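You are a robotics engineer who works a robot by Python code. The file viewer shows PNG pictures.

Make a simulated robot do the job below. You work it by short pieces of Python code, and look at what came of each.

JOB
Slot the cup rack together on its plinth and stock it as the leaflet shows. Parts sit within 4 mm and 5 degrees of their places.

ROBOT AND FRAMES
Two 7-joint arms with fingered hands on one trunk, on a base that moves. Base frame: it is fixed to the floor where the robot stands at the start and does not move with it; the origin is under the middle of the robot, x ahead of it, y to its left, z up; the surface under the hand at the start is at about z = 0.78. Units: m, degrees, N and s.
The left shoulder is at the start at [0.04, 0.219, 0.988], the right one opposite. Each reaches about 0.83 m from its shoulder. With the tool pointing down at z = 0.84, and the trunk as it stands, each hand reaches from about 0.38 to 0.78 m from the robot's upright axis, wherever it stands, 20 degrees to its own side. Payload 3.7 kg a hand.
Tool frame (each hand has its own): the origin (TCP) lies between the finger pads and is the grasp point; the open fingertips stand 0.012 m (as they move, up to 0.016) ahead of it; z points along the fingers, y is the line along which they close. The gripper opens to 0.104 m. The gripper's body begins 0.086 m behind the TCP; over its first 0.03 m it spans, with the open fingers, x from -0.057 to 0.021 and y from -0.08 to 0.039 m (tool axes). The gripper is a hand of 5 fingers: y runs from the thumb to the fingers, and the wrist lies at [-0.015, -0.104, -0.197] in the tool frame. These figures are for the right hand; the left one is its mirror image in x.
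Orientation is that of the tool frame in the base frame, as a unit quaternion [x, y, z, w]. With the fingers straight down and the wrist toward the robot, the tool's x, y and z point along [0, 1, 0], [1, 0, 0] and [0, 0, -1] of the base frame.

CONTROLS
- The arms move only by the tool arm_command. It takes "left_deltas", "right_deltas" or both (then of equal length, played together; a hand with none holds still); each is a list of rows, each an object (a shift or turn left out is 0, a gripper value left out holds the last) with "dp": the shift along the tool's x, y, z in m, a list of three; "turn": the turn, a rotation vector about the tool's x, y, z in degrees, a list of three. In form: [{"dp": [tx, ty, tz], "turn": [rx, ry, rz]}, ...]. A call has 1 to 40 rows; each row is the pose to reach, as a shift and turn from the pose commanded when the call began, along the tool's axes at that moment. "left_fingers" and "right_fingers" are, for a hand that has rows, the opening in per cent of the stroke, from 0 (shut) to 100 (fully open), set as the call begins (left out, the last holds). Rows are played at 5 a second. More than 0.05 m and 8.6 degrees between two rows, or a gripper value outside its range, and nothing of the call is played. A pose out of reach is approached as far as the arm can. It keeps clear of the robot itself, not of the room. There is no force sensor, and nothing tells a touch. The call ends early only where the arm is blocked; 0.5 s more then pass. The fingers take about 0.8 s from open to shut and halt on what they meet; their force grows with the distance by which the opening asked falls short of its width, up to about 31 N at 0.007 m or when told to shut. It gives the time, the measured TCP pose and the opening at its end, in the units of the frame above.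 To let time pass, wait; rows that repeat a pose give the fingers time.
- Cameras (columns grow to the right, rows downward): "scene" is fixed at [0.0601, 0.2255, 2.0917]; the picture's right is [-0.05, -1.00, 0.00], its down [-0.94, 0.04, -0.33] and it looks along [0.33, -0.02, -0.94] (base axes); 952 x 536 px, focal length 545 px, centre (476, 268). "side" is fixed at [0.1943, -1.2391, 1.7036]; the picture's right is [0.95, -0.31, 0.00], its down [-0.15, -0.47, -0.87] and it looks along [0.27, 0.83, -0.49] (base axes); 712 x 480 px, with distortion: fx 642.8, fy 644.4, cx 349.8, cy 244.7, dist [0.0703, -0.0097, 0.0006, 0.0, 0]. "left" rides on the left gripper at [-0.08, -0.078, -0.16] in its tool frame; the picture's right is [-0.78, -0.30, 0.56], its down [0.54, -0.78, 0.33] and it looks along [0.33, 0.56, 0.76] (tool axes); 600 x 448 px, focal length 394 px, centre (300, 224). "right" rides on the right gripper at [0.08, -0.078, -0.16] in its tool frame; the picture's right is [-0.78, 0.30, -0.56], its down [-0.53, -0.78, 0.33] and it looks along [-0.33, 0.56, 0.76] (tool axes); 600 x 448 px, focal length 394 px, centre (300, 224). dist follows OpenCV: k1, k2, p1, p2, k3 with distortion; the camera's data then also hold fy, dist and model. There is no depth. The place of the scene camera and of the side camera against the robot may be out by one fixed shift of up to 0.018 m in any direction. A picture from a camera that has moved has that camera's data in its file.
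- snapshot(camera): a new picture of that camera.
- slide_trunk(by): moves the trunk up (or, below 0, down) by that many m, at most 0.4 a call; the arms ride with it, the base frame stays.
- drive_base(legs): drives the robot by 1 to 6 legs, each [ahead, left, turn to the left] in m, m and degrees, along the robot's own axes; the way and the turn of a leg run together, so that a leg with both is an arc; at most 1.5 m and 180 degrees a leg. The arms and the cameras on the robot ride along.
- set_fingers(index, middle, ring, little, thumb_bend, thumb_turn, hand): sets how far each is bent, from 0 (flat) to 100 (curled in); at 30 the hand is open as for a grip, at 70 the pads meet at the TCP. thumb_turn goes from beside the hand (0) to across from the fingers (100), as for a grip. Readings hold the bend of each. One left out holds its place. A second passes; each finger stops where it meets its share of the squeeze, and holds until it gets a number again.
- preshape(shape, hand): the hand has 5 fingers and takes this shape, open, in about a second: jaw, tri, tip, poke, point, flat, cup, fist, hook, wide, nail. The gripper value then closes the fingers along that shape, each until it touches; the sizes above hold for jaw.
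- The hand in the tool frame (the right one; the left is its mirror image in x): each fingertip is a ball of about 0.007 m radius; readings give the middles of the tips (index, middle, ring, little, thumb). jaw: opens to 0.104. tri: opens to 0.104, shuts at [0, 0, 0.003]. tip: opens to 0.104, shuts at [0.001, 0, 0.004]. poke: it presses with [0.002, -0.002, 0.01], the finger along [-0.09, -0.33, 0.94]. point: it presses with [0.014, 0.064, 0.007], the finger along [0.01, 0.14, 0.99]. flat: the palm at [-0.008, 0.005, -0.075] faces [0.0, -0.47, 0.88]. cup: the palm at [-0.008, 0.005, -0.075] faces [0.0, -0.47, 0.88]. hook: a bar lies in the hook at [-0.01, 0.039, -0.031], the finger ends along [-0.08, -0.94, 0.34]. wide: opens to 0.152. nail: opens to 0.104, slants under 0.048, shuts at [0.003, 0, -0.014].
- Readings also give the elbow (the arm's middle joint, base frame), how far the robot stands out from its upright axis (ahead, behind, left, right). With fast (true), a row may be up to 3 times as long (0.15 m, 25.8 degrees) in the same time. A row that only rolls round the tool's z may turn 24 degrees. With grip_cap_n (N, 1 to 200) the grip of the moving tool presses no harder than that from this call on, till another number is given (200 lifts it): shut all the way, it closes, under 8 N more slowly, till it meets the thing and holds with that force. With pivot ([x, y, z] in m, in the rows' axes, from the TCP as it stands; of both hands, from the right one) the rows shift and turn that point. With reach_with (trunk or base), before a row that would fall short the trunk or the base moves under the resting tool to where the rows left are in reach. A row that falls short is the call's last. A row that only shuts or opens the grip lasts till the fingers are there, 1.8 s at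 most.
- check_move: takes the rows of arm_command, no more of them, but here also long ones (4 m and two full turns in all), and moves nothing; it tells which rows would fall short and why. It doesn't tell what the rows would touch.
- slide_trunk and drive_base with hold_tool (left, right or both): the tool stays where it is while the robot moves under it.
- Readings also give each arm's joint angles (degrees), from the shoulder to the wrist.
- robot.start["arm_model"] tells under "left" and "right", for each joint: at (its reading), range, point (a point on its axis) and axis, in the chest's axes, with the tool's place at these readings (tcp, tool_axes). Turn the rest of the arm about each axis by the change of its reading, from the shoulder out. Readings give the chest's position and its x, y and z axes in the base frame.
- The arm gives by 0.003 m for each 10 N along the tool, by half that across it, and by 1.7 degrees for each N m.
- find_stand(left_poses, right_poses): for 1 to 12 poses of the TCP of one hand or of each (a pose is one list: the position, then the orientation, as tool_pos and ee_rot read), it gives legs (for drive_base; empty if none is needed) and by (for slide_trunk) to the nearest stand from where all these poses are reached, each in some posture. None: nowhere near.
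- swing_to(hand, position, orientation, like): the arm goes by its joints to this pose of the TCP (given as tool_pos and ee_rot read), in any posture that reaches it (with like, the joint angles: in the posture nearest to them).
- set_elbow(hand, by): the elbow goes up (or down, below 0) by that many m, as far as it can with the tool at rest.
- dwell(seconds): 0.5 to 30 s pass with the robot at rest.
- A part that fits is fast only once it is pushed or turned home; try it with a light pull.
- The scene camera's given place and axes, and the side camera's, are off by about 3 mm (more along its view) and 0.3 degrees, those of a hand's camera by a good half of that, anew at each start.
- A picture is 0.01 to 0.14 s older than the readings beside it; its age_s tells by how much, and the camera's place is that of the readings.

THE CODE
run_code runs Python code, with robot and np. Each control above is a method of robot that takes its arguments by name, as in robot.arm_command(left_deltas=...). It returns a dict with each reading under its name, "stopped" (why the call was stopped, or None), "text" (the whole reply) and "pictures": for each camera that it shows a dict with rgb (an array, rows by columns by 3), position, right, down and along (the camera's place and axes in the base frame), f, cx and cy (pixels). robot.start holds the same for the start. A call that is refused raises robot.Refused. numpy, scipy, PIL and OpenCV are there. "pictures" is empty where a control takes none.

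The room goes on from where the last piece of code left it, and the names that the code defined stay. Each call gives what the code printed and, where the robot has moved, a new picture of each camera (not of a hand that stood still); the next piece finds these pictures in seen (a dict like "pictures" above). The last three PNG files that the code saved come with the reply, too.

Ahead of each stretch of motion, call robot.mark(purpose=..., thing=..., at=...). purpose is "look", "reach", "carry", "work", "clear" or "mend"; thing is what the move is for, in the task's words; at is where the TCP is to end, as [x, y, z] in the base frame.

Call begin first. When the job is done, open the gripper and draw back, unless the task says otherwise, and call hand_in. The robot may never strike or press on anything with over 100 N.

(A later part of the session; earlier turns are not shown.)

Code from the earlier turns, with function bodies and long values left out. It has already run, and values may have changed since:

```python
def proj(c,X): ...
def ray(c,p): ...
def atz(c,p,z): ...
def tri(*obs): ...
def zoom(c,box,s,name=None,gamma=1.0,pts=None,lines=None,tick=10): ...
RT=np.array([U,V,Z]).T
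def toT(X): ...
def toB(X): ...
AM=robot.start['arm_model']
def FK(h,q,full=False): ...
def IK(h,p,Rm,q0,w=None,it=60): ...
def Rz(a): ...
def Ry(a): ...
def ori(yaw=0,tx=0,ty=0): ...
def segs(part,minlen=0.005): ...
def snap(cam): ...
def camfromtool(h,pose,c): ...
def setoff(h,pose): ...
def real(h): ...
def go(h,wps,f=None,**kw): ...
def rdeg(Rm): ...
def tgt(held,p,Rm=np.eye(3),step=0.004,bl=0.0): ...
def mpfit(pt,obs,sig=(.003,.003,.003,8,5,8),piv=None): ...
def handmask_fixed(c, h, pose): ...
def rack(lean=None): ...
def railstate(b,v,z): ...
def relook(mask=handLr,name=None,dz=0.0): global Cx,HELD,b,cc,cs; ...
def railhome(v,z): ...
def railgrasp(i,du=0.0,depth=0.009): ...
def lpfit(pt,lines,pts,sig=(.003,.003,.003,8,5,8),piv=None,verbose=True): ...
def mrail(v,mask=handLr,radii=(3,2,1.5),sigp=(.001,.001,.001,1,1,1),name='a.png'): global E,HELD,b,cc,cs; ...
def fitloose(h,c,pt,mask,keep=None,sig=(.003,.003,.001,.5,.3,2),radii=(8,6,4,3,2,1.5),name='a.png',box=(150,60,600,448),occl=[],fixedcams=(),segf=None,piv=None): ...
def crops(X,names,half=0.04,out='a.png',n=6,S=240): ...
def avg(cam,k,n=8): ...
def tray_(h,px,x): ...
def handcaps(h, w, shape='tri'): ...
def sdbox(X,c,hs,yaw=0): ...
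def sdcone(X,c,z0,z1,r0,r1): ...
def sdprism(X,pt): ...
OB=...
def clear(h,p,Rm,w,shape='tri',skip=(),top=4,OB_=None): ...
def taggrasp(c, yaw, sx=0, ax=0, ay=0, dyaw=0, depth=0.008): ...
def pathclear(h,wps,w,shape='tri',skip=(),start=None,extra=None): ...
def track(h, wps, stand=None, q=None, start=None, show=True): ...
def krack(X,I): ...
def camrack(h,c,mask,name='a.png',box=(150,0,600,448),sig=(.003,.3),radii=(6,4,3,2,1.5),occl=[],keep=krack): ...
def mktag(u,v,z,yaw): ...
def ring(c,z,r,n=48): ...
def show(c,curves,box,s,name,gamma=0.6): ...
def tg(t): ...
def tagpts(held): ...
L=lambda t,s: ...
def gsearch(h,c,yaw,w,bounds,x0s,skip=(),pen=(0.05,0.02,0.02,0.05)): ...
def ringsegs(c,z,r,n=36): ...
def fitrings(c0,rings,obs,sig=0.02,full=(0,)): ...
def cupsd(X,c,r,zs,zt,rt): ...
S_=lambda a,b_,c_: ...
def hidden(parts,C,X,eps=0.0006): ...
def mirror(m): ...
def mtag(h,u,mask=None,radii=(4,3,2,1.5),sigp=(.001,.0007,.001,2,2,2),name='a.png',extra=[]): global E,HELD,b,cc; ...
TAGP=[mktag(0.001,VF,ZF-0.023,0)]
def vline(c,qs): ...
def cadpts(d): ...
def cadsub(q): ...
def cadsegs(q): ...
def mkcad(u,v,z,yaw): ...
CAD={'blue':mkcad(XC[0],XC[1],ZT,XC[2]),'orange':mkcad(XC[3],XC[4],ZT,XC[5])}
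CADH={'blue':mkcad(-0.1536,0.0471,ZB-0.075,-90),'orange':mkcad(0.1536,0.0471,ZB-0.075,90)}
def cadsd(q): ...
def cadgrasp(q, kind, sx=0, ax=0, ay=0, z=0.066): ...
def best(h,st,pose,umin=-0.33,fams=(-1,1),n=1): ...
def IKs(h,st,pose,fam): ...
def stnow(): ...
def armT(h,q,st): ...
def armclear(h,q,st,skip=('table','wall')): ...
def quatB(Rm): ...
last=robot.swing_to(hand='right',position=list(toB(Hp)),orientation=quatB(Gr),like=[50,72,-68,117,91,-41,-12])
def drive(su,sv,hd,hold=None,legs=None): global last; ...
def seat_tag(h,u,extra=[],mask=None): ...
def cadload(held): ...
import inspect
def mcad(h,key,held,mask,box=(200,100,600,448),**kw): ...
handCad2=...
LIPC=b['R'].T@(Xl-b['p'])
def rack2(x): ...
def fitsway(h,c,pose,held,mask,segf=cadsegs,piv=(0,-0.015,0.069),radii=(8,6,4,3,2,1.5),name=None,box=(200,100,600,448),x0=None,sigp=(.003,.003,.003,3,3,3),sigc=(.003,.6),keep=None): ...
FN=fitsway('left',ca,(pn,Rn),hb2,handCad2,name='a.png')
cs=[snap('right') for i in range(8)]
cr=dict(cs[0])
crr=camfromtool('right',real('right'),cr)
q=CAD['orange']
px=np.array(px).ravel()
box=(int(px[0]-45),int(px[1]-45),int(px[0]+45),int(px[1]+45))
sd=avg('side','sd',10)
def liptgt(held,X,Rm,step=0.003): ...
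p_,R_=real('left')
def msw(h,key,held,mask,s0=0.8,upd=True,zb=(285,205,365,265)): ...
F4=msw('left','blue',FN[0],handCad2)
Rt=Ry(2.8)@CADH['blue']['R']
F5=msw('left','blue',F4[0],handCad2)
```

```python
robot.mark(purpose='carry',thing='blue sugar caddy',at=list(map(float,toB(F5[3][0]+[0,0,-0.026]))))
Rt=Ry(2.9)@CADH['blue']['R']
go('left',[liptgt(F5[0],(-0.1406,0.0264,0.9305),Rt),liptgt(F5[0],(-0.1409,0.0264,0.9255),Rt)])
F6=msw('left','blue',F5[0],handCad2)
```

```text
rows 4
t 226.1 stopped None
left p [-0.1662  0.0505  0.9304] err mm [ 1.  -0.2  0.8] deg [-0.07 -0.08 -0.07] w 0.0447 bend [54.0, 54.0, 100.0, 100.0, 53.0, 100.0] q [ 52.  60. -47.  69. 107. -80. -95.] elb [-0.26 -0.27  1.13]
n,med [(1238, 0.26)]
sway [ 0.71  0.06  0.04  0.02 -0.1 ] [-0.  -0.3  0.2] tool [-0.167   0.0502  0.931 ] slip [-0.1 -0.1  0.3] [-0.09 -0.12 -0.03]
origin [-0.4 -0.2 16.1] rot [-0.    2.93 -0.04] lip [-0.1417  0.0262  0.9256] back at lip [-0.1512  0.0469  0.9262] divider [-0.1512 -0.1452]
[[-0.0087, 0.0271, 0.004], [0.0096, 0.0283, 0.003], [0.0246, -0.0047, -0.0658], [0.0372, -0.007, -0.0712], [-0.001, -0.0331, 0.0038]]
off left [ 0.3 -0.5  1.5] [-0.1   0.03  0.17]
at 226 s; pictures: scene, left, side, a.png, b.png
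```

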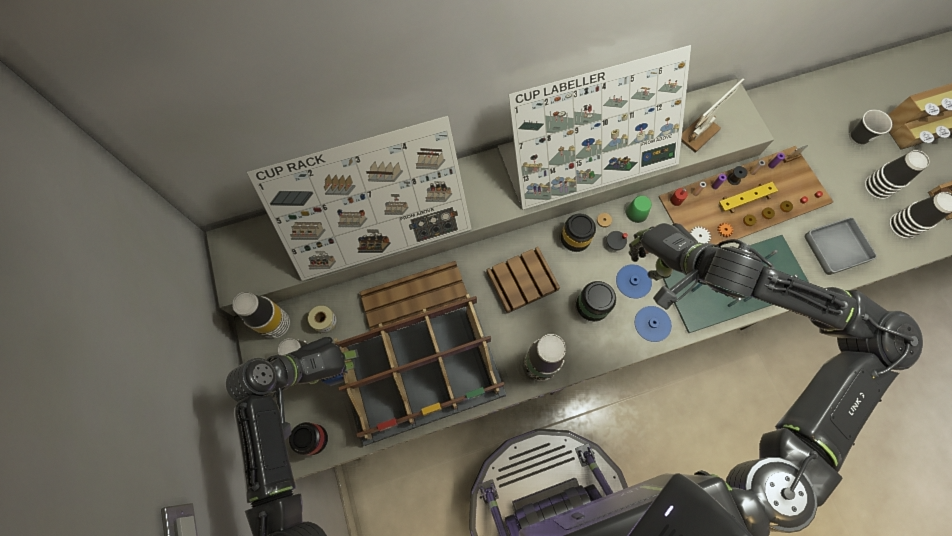

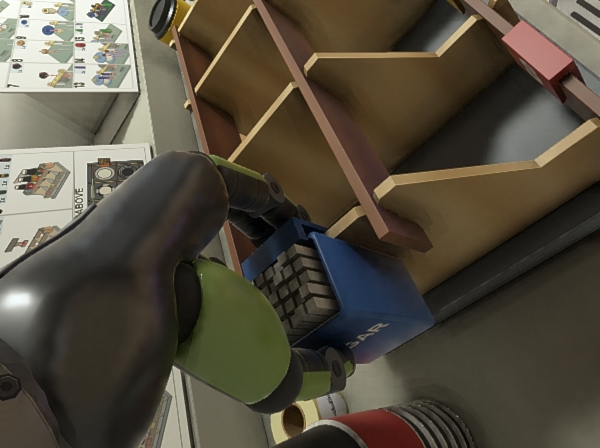

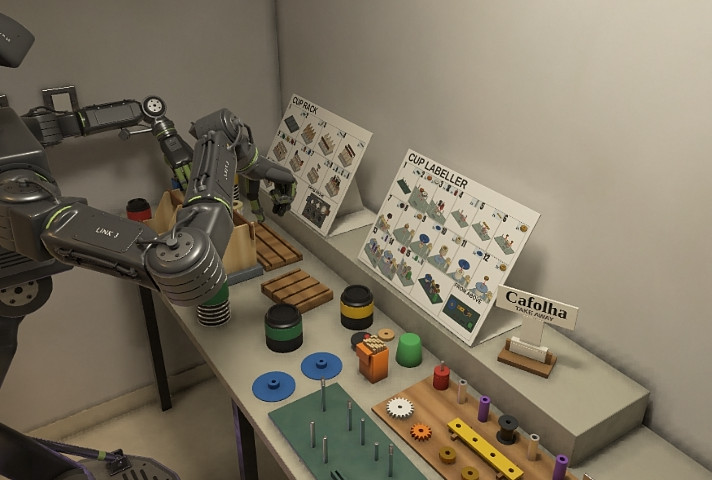

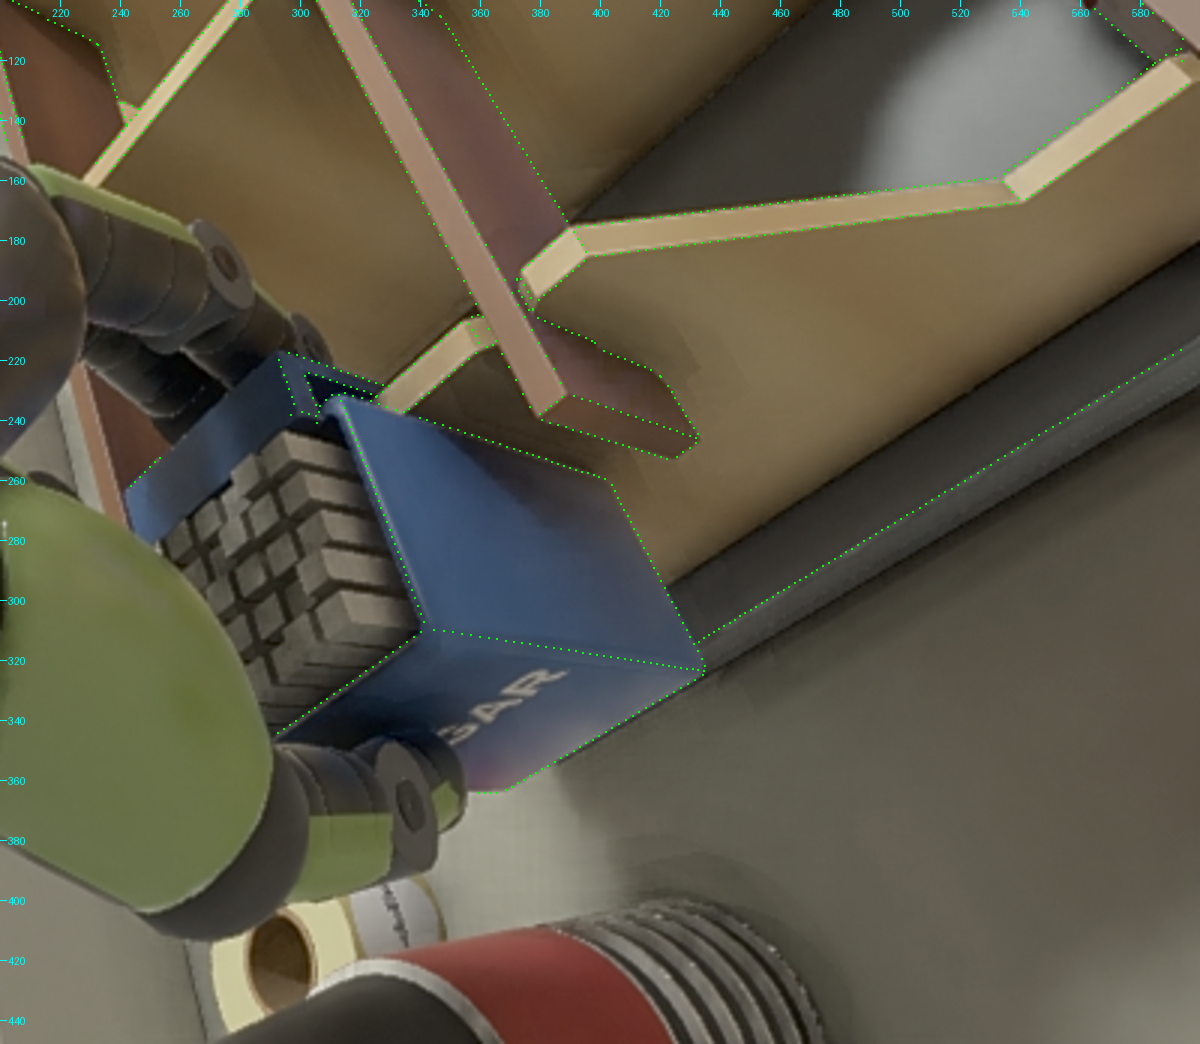

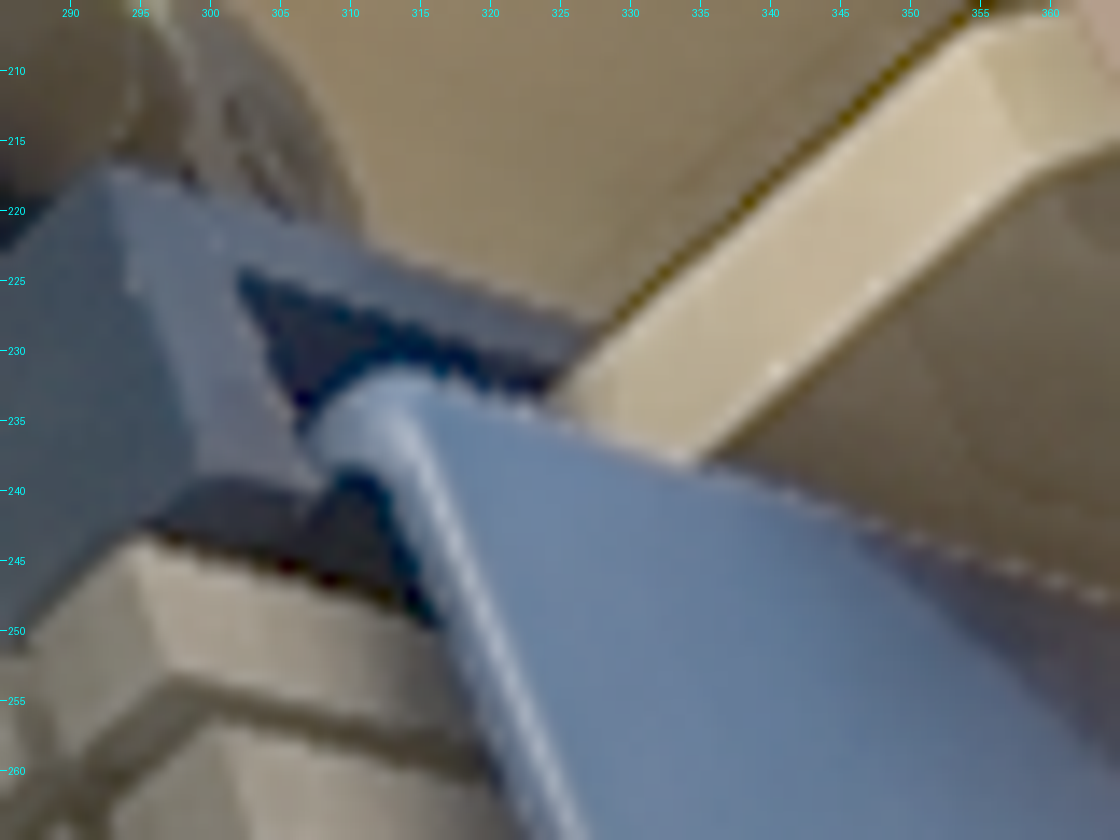

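```python
go('left',[liptgt(F6[0],(-0.1424,0.0264,0.9175),Ry(2.2)@CADH['blue']['R'],0.004),liptgt(F6[0],(-0.1431,0.0264,0.9098),Ry(1.5)@CADH['blue']['R'],0.004)])
F7=msw('left','blue',F6[0],handCad2,s0=0.2)
```

```text
rows 5
t 227.5 stopped None
left p [-0.1685  0.0497  0.9138] err mm [ 0.4 -1.1  0.6] deg [ 0.1   0.04 -0.01] w 0.0447 bend [54.0, 54.0, 100.0, 100.0, 53.0, 100.0] q [ 50.  59. -47.  67. 108. -80. -98.] elb [-0.26 -0.27  1.12]
n,med [(1220, 0.28)]
sway [-0.04  0.07  0.05 -0.02 -0.1 ] [-0.  -0.2  0.2] tool [-0.1692  0.0501  0.9148] slip [-0.5 -0.   0.8] [-0.32 -0.11  0.55]
origin [-1.6 -0.6  0.8] rot [-0.35  1.6   0.53] lip [-0.1439  0.0262  0.9107] back at lip [-0.1537  0.0468  0.911 ] divider [-0.1529 -0.1469]
[[-0.0087, 0.0271, 0.004], [0.0096, 0.0283, 0.003], [0.0246, -0.0047, -0.0658], [0.0372, -0.007, -0.0712], [-0.001, -0.0331, 0.0038]]
off left [-0.3 -0.7  1.6] [-0.12  0.24  0.15]
at 228 s; pictures: scene, left, side, a.png, b.png
```

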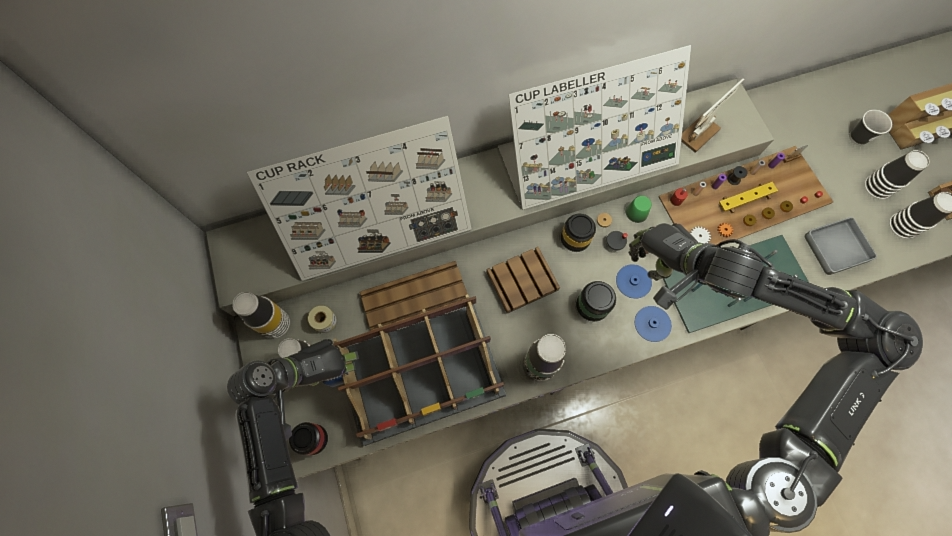

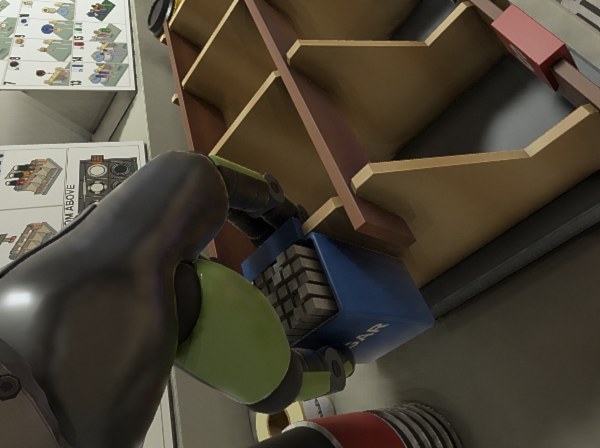

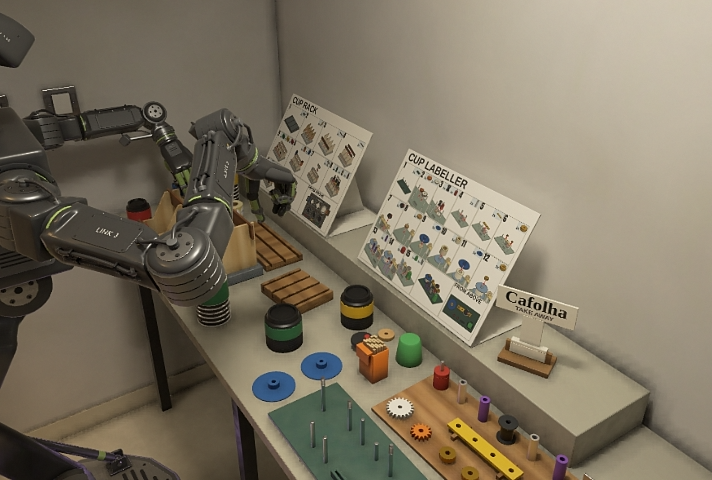

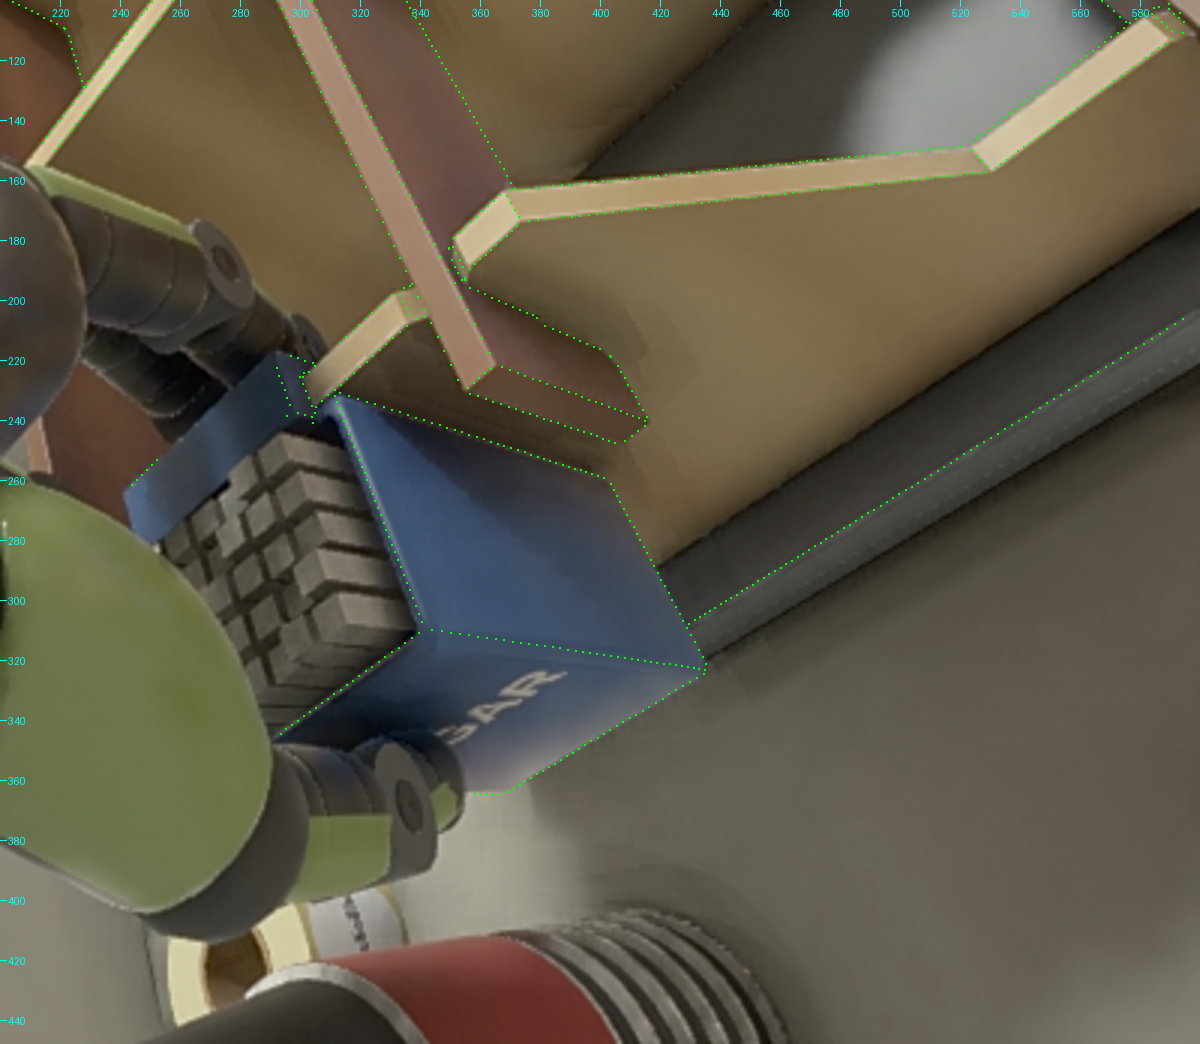

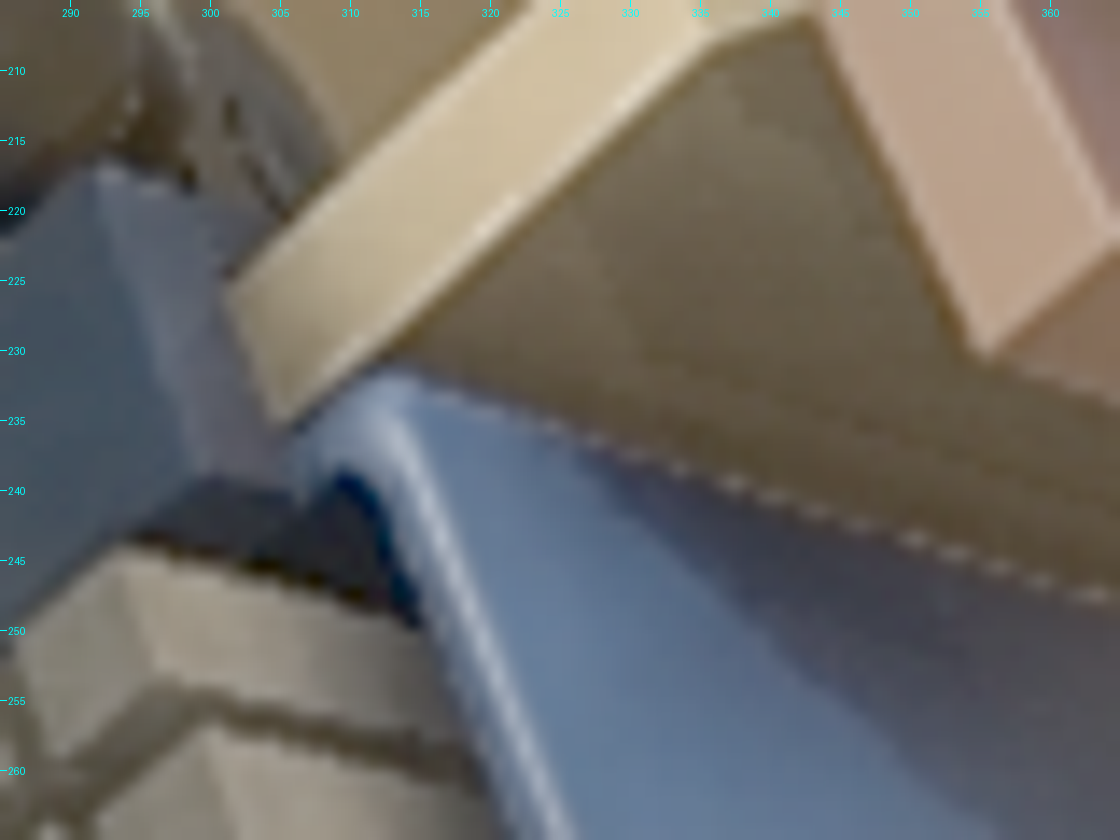

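```python
sd=avg('side','sd',12); sc=avg('scene','sc',12)
zoom(sd,(485,275,595,390),10,'a.png',0.8,tick=10)
zoom(sc,(670,65,760,165),11,'b.png',0.8,tick=10)
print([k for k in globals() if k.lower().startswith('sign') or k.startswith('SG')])
```

```text
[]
at 228 s; pictures: a.png, b.png
```

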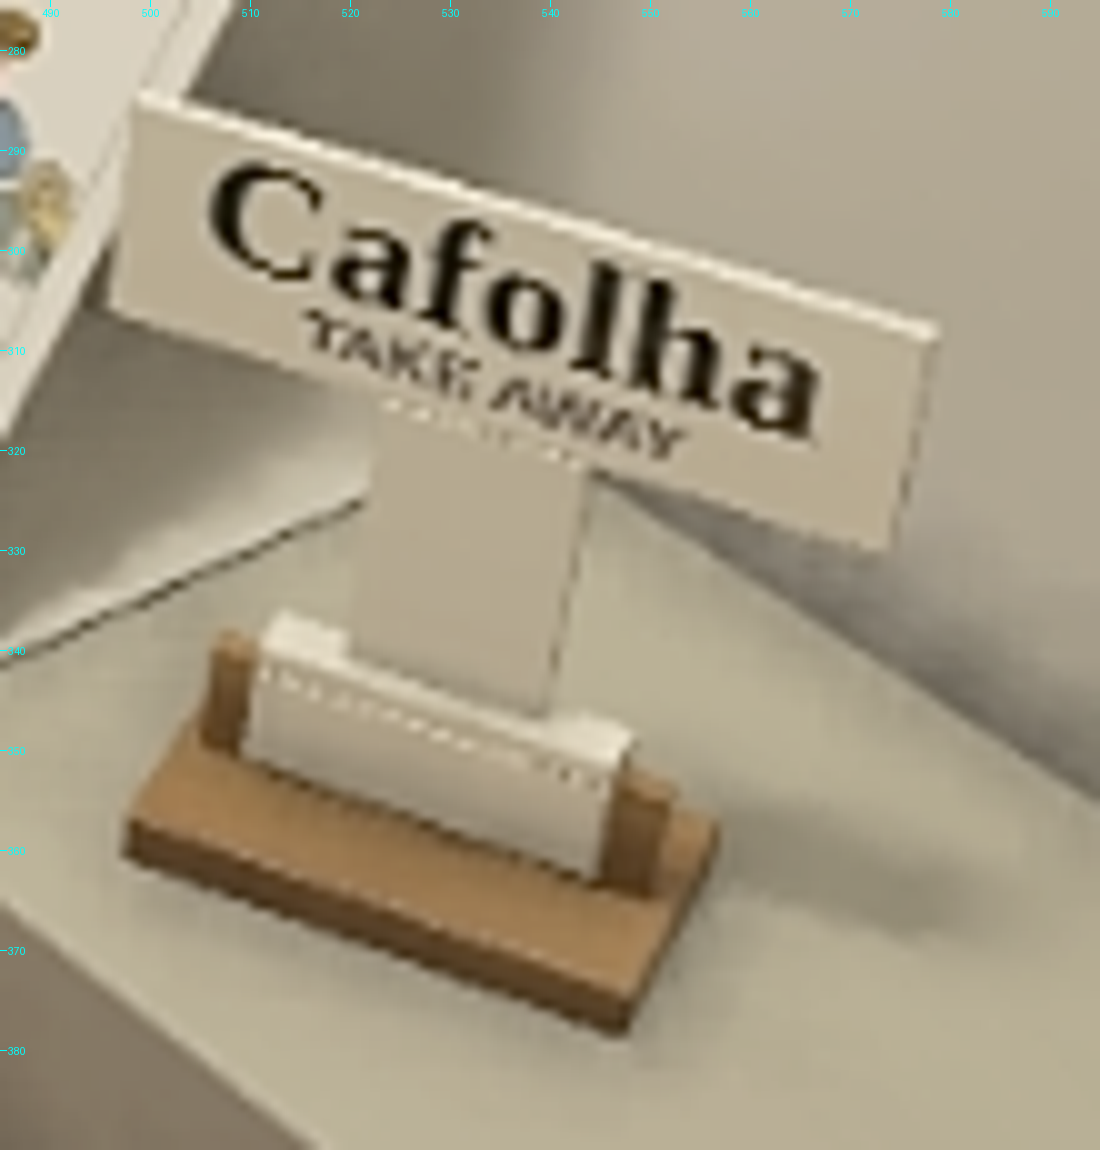

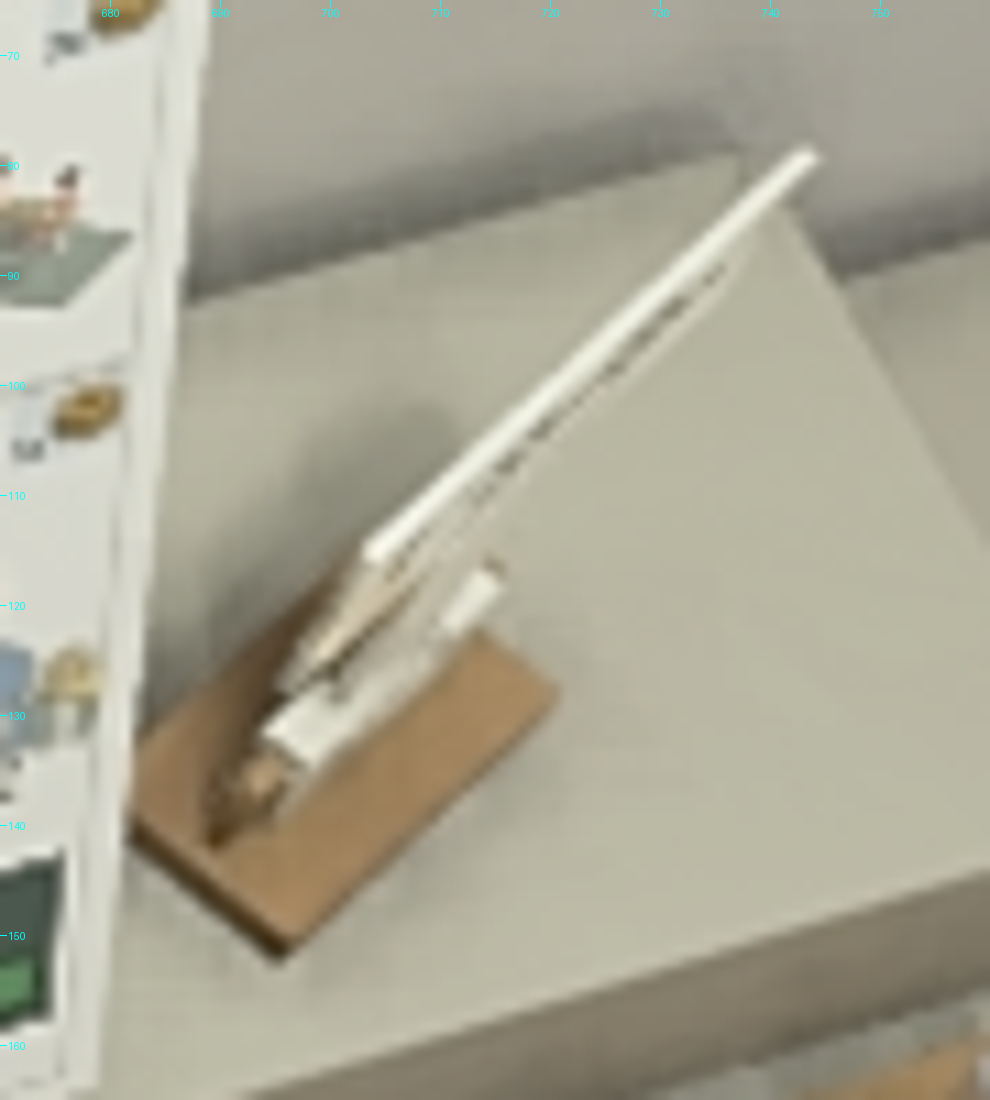

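```python
pairs={'topL':((499.3,284.5),(703.8,115.3)),'topR':((578.5,308.2),(743.8,78.9)),'footLF':((511,339),(697.5,135)),'footLB':((513.3,336),(693.9,131.8)),'footRF':((546.7,351.3),(715.7,118.4)),'standLF':((497.6,357),(695.7,150.9)),'standRF':((548,375),(721.1,127.9))}
TP={}
for k,(a,b_) in pairs.items():
    r=tri((sd,a),(sc,b_)); X=r[0] if isinstance(r,tuple) else r
    TP[k]=toT(X); print(k,np.round(TP[k],4), r[1:] if isinstance(r,tuple) else '')
d=TP['topR']-TP['topL']; print(np.linalg.norm(d),np.degrees(np.arctan2(d[1],d[0])))
d=TP['footRF']-TP['footLF']; print(np.linalg.norm(d),np.degrees(np.arctan2(d[1],d[0])))
d=TP['standRF']-TP['standLF']; print(np.linalg.norm(d),np.degrees(np.arctan2(d[1],d[0])))
print(TAGP[0])
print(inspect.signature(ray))
```

```text
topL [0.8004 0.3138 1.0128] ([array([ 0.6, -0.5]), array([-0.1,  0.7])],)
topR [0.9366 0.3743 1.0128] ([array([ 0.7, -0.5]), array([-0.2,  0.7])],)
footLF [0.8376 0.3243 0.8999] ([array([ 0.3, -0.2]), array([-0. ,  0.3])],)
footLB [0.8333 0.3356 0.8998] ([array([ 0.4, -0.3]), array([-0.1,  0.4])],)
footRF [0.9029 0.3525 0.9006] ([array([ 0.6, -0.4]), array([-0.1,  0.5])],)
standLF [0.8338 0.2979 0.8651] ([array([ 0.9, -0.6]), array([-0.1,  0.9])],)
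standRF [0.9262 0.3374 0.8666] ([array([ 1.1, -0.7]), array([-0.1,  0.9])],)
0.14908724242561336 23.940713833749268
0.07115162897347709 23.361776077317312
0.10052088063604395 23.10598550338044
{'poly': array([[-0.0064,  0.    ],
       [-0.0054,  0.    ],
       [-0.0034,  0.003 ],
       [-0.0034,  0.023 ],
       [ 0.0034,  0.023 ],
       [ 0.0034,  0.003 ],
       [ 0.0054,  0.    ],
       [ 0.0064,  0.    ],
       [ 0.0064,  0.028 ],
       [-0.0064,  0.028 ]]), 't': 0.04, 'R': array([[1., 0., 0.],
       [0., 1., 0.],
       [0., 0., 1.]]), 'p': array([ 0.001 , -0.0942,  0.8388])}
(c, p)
at 228 s; pictures: none, as the robot has not moved
```

```python
yaw=23.7; Rs=Rz(yaw); cen=(TP['topL']+TP['topR'])/2
def onplane(c,px,y):
    o=toT(c['position']); d=RT.T@ray(c,px) if np.array(ray(c,px)).shape==(3,) else RT.T@ray(c,px)[1]
    n=Rs[:,1]; t=((cen+n*y-o)@n)/(d@n); X=o+t*d; return Rs.T@(X-np.r_[cen[:2],0])
for k,px,y in [('board BL',(495.6,305.8),-0.0025),('board BR',(573.8,330.2),-0.0025),('board TL',(498.7,285.3),-0.0025),('board TR',(578,309),-0.0025),('stem TR',(543.8,322),-0.0025),('stem BR',(539.7,346.2),-0.0025),('stem BL',(519.7,340),-0.0025),('foot TLF',(511,339),-0.0064),('foot TRF',(546.7,351.3),-0.0064),('foot BLF',(509.3,350.5),-0.0064),('foot BRF',(544.8,362.7),-0.0064),('seam',(511.3,342.5),-0.0064),('fin TR',(551.7,355),-0.003),('fin BR',(550.5,364.5),-0.003),('fin TL',(506.5,339.8),-0.003)]:
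    print(k,np.round(onplane(sd,px,y),4))
```

```text
board BL [-0.0768 -0.0025  0.9623]
board BR [ 0.0737 -0.0025  0.9635]
board TL [-0.076  -0.0025  1.0107]
board TR [ 0.0734 -0.0025  1.0112]
stem TR [ 0.0186 -0.0025  0.9605]
stem BR [ 0.0188 -0.0025  0.9028]
stem BL [-0.0206 -0.0025  0.9013]
foot TLF [-0.0366 -0.0064  0.8997]
foot TRF [ 0.0341 -0.0064  0.8995]
foot BLF [-0.0367 -0.0064  0.8709]
foot BRF [ 0.0344 -0.0064  0.8716]
seam [-0.0351 -0.0064  0.8917]
fin TR [ 0.0437 -0.003   0.8923]
fin BR [ 0.0447 -0.003   0.8694]
fin TL [-0.0461 -0.003   0.8915]
at 228 s; pictures: none, as the robot has not moved
```

```python
def rectp(y,z0,z1): return np.array([[-y,z0],[y,z0],[y,z1],[-y,z1]])
SGD=dict(H=0.1415,hb=0.091,L=0.150,tb=0.0025,ws=0.040,wf=0.070,hf=0.029)
def signsub(q):
    D=SGD; foot=TAGP[0]['poly'].copy(); foot[-2:,1]=D['hf']
    return [dict(poly=foot,t=D['wf'],R=q['R'],p=q['p']),dict(poly=rectp(D['tb'],D['hf'],D['hb']),t=D['ws'],R=q['R'],p=q['p']),dict(poly=rectp(D['tb'],D['hb'],D['H']),t=D['L'],R=q['R'],p=q['p'])]
def signsegs(q): return np.concatenate([segs(s_) for s_ in signsub(q)])
SIGN=dict(R=Rs,p=np.r_[cen[:2],0]+Rs@np.array([-0.001,0,0.8711]),sub=signsub)
show(sd,list(signsegs(SIGN)),(485,275,595,390),9,'a.png',0.8)
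show(sc,list(signsegs(SIGN)),(670,65,760,165),10,'b.png',0.8)
zoom(sd,(340,130,600,400),4,'c.png',0.8,tick=20)
print(list(OB))
```

```text
['wall', 'table', 'ledge', 'redlid', 'redcup', 'yelcup', 'roll', 'blue', 'rack', 'grncup', 'tags', 'grnlid', 'disc', 'orange', 'leaflets', 'yellid']
at 228 s; pictures: a.png, b.png, c.png
```

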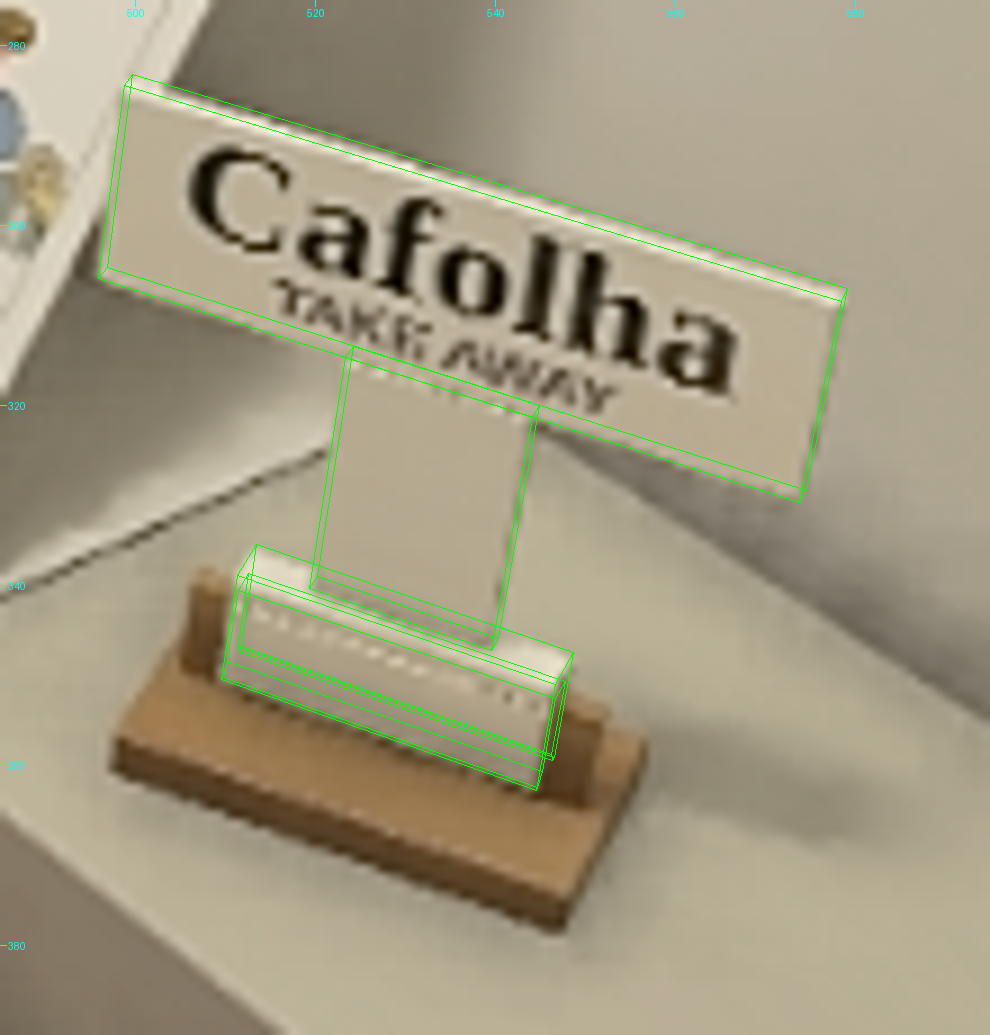

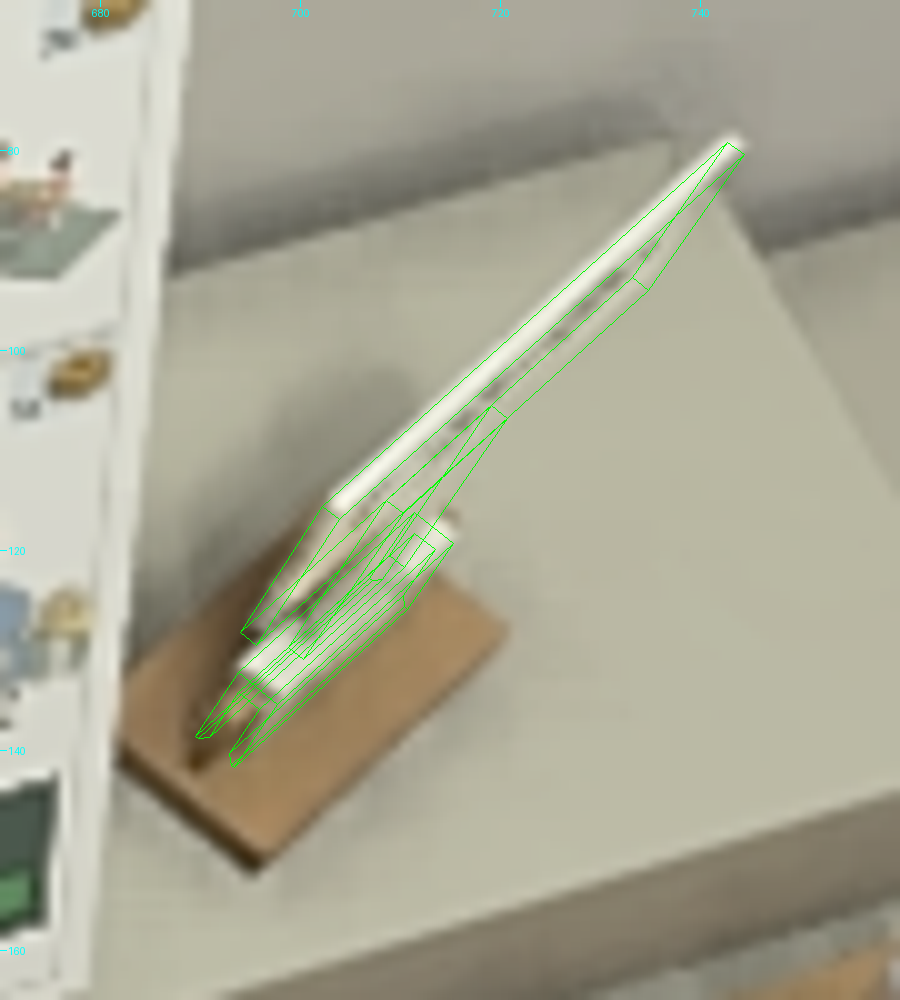

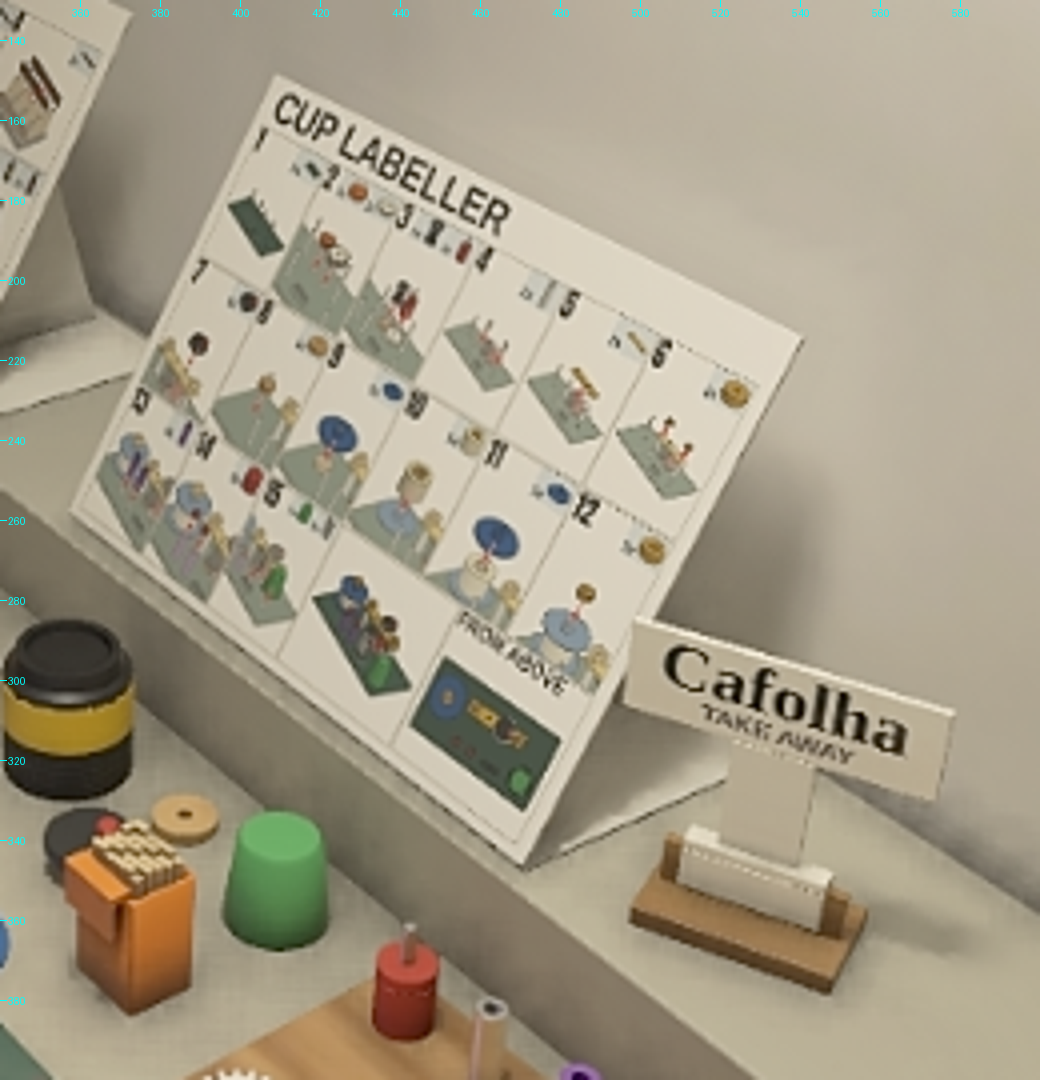

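```python
LF={}
for k,a,b_ in [('TR',(540.5,214.3),(690.5,45)),('BR',(470.5,346),(679,164)),('TL',(409,148.7),(510,94)),('BL',(357.3,257.5),(523,209))]:
    r=tri((sd,a),(sc,b_)); LF[k]=toT(r[0]); print(k,np.round(LF[k],3),r[1], 'OB',round(float(OB['leaflets'](LF[k][None])[0]),3))
print(OB['wall'](np.array([[0.8,0.4,1.1]])),OB['ledge'](np.array([[0.8,0.4,0.9]])))
print(AM['right']['range'])
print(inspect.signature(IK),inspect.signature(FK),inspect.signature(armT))
r=best('right',(0.70,-0.42,15,0.235),(SIGN['p']+[0,0,0.125],ori(23.7)),n=3); print(r)
r=best('left',(0.70,-0.42,15,0.235),cadgrasp(CAD['orange'],180,0,0,0,0.069),n=3); print(r)
```

```text
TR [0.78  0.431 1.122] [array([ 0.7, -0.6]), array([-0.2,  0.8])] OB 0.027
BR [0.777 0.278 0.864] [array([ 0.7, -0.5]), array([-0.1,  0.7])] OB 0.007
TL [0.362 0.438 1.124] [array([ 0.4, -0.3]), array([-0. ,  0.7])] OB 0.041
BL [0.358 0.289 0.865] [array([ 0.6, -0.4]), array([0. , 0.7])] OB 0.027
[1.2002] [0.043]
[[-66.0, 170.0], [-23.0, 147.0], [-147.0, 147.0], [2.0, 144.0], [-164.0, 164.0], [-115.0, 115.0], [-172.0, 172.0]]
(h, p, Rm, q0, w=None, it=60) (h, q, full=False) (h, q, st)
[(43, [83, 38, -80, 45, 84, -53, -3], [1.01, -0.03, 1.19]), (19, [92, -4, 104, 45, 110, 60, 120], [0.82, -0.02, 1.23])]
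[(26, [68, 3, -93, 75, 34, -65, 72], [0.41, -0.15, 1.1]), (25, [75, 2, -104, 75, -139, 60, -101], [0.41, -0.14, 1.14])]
at 228 s; pictures: none, as the robot has not moved
```

```python
print(np.round(toT(atz(sc,(737,78.5),0.857)),3),np.round(toT(atz(sc,(687,92.5),0.857)),3))
def sdslab(X,u0,u1,v0,z0,v1,z1,t=0.004):
    a=np.array([v1-v0,z1-z0]); L=np.linalg.norm(a); a=a/L; Y=X[:,1:]-[v0,z0]
    q=np.c_[np.abs(X[:,0]-(u0+u1)/2)-(u1-u0)/2,np.abs(Y@a-L/2)-L/2,np.abs(Y@[-a[1],a[0]])-t]
    return np.linalg.norm(np.maximum(q,0),axis=1)+np.minimum(q.max(1),0)
OB['leaf2']=lambda X: sdslab(X,0.358,0.78,0.283,0.865,0.435,1.123)
OB['bwall']=lambda X: 0.47-X[:,1]
def partsd(q): 
    subs=q['sub'](q) if 'sub' in q else [q]
    return lambda X: np.min([sdprism(X,s_) for s_ in subs],0)
OB['blue']=partsd(CADH['blue']); OB['sign']=partsd(SIGN)
gs=(SIGN['p']+[0,0,0.125],ori(23.7)); go_=cadgrasp(CAD['orange'],180,0,0,0,0.069)
for st in [(0.70,-0.47,15),(0.75,-0.47,15),(0.8,-0.47,15),(0.8,-0.47,10),(0.85,-0.47,10),(0.8,-0.47,20),(0.7,-0.47,20),(0.75,-0.47,0)]:
    st=st+(0.235,)
    print(st,'R',best('right',st,gs,n=1),'L',best('left',st,go_,n=1))
hs=(np.array([0,0.0942,1.033]),ori(0)); ho=cadgrasp(CADH['orange'],180,0,0,0,0.069)
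for st in [(0.245,-0.47,20),(0.245,-0.47,15),(0.2,-0.47,15),(0.15,-0.47,15),(0.15,-0.47,10),(0.12,-0.47,10),(0.12,-0.47,0),(0.2,-0.47,20)]:
    st=st+(0.235,)
    print(st,'R',best('right',st,hs,n=1),'L',best('left',st,ho,n=2))
```

```text
[1.049 0.471 0.857] [0.9   0.474 0.857]
(0.7, -0.47, 15, 0.235) R [None, None] L [(19, [66, -4, -85, 58, 34, -60, 60], [0.44, -0.2, 1.09]), (18, [65, -4, -85, 58, -146, 60, -120], [0.44, -0.2, 1.09])]
(0.75, -0.47, 15, 0.235) R [None, None] L [(27, [69, 4, -90, 63, 39, -57, 60], [0.45, -0.2, 1.11]), (20, [89, -3, -127, 63, -118, 39, -100], [0.48, -0.17, 1.2])]
(0.8, -0.47, 15, 0.235) R [None, None] L [(34, [71, 11, -93, 67, 43, -53, 59], [0.46, -0.21, 1.12]), (16, [91, 2, -131, 67, -117, 34, -101], [0.5, -0.18, 1.22])]
(0.8, -0.47, 10, 0.235) R [None, None] L [(41, [69, 18, -91, 73, 40, -56, 62], [0.45, -0.2, 1.11]), (18, [91, 10, -129, 73, -124, 37, -96], [0.48, -0.17, 1.22])]
(0.85, -0.47, 10, 0.235) R [None, None] L [(47, [72, 24, -95, 74, 44, -51, 60], [0.47, -0.21, 1.13]), (23, [89, 19, -124, 74, -126, 37, -103], [0.49, -0.18, 1.2])]
(0.8, -0.47, 20, 0.235) R [None, None] L [(26, [70, 3, -92, 60, 44, -52, 53], [0.48, -0.23, 1.11]), (18, [62, 2, -75, 60, -146, 57, -135], [0.49, -0.24, 1.08])]
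(0.7, -0.47, 20, 0.235) R [None, None] L [(11, [65, -12, -84, 50, 34, -58, 54], [0.46, -0.22, 1.09]), (12, [68, -11, -91, 50, -140, 55, -122], [0.46, -0.21, 1.11])]
(0.75, -0.47, 0, 0.235) R [None, None] L [(49, [65, 26, -85, 82, 34, -64, 70], [0.41, -0.16, 1.1]), (17, [93, 17, -130, 82, -130, 44, -84], [0.45, -0.12, 1.22])]
(0.245, -0.47, 20, 0.235) R [(20, [83, -3, -76, 60, 41, -92, 78], [0.3, -0.07, 1.19]), (21, [90, -2, -88, 60, -128, 87, -97], [0.3, -0.07, 1.22])] L [(16, [64, -7, -51, 45, 77, -85, -70], [-0.02, -0.22, 1.1]), (17, [93, -6, -125, 45, -21, 58, 95], [-0.03, -0.19, 1.23])]
(0.245, -0.47, 15, 0.235) R [(12, [85, -11, -78, 52, 42, -88, 75], [0.29, -0.1, 1.2]), (13, [91, -10, -90, 52, -126, 83, -101], [0.3, -0.1, 1.23])] L [(25, [63, 2, -53, 55, 80, -83, -64], [-0.05, -0.21, 1.09]), (19, [96, 2, -128, 55, -20, 52, 96], [-0.05, -0.18, 1.24])]
(0.2, -0.47, 15, 0.235) R [(22, [83, -1, -78, 67, 42, -92, 77], [0.3, -0.08, 1.19]), (23, [89, 0, -87, 67, -129, 87, -98], [0.3, -0.07, 1.22])] L [(19, [62, -4, -50, 53, 74, -83, -62], [-0.06, -0.2, 1.08]), (19, [96, -4, -128, 52, -18, 50, 99], [-0.06, -0.17, 1.24])]
(0.15, -0.47, 15, 0.235) R [(21, [82, 9, -77, 79, 43, -94, 79], [0.3, -0.06, 1.18]), (28, [111, 5, -119, 79, -103, 67, -86], [0.28, -0.08, 1.33])] L [(13, [64, -10, -56, 48, 77, -78, -60], [-0.08, -0.2, 1.1]), (12, [95, -11, -130, 48, -16, 50, 102], [-0.08, -0.17, 1.24])]
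(0.15, -0.47, 10, 0.235) R [(25, [84, 2, -79, 73, 44, -90, 77], [0.3, -0.08, 1.19]), (25, [88, 2, -86, 73, -130, 87, -100], [0.3, -0.08, 1.21])] L [(19, [60, -4, -50, 57, 71, -81, -56], [-0.08, -0.19, 1.08]), (18, [97, -3, -129, 57, -18, 45, 104], [-0.09, -0.15, 1.25])]
(0.12, -0.47, 10, 0.235) R [(24, [83, 7, -79, 79, 45, -91, 77], [0.3, -0.08, 1.19]), (26, [111, 3, -118, 79, -103, 65, -88], [0.28, -0.1, 1.32])] L [(16, [62, -7, -53, 53, 73, -78, -55], [-0.1, -0.18, 1.09]), (16, [96, -7, -128, 53, -20, 45, 107], [-0.1, -0.15, 1.24])]
(0.12, -0.47, 0, 0.235) R [(17, [86, -6, -82, 67, 48, -84, 72], [0.29, -0.12, 1.2]), (17, [91, -6, -90, 67, -124, 80, -104], [0.29, -0.12, 1.23])] L [(31, [58, 8, -51, 68, 73, -78, -46], [-0.12, -0.16, 1.06]), (19, [99, 8, -128, 68, -27, 37, 114], [-0.13, -0.12, 1.26])]
(0.2, -0.47, 20, 0.235) R [(20, [82, 6, -75, 73, 41, -95, 80], [0.3, -0.06, 1.18]), (26, [110, 3, -119, 73, -101, 69, -85], [0.29, -0.07, 1.32])] L [(12, [66, -11, -55, 42, 79, -81, -67], [-0.04, -0.21, 1.11]), (11, [92, -12, -126, 42, -19, 56, 98], [-0.05, -0.19, 1.22])]
at 228 s; pictures: none, as the robot has not moved
```

```python
circ=lambda u,v,r=0.3,z=0.15: np.array([[u+r*np.cos(a),v+r*np.sin(a),z] for a in np.linspace(0,2*np.pi,40)])
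leg_=np.array([[0.44,-0.11,0],[0.44,-0.11,0.75]])
cur=[circ(0.2233,-0.4537,z=0.25),circ(0.78,-0.42,z=0.25),leg_]
show(sc,cur,(400,200,952,536),2,'a.png',0.6)
show(sd,cur,(0,250,400,480),3,'b.png',0.5)
for st in [(0.75,-0.42,15),(0.8,-0.42,15),(0.8,-0.42,10),(0.75,-0.42,10),(0.75,-0.40,10),(0.75,-0.43,20),(0.8,-0.43,20),(0.7,-0.42,10)]:
    st=st+(0.235,)
    print(st,'R',best('right',st,gs,n=1)[0],'L',best('left',st,go_,n=1)[0])
```

```text
(0.75, -0.42, 15, 0.235) R (43, [84, 33, -81, 45, 81, -53, 3], [1.03, -0.02, 1.19]) L (33, [60, 10, -81, 80, 28, -67, 61], [0.42, -0.18, 1.07])
(0.8, -0.42, 15, 0.235) R (40, [83, 27, -78, 42, 75, -54, 7], [1.05, -0.01, 1.19]) L (40, [63, 17, -84, 82, 33, -63, 61], [0.43, -0.19, 1.08])
(0.8, -0.42, 10, 0.235) R (24, [82, 13, -63, 26, 66, -56, -4], [1.01, -0.03, 1.18]) L (47, [60, 24, -81, 88, 31, -65, 63], [0.42, -0.18, 1.08])
(0.75, -0.42, 10, 0.235) R (30, [78, 19, -53, 32, 60, -60, -8], [0.99, -0.03, 1.17]) L (40, [59, 17, -79, 85, 27, -70, 64], [0.41, -0.17, 1.07])
(0.75, -0.4, 10, 0.235) R (44, [72, 23, -47, 46, 54, -65, -1], [1.02, -0.02, 1.14]) L (41, [76, 18, -104, 90, 37, -62, 84], [0.4, -0.12, 1.14])
(0.75, -0.43, 20, 0.235) R (47, [69, 35, -41, 49, 53, -66, -2], [1.02, -0.02, 1.14]) L (26, [70, 3, -95, 71, 38, -59, 66], [0.44, -0.19, 1.11])
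(0.8, -0.43, 20, 0.235) R (45, [70, 29, -42, 47, 49, -66, 2], [1.03, -0.01, 1.14]) L (32, [65, 9, -86, 74, 36, -59, 57], [0.45, -0.21, 1.09])
(0.7, -0.42, 10, 0.235) R (31, [71, 10, 7, 33, 12, -71, -27], [0.91, -0.03, 1.14]) L (31, [57, 8, -77, 80, 24, -73, 64], [0.41, -0.16, 1.05])
at 228 s; pictures: a.png, b.png
```

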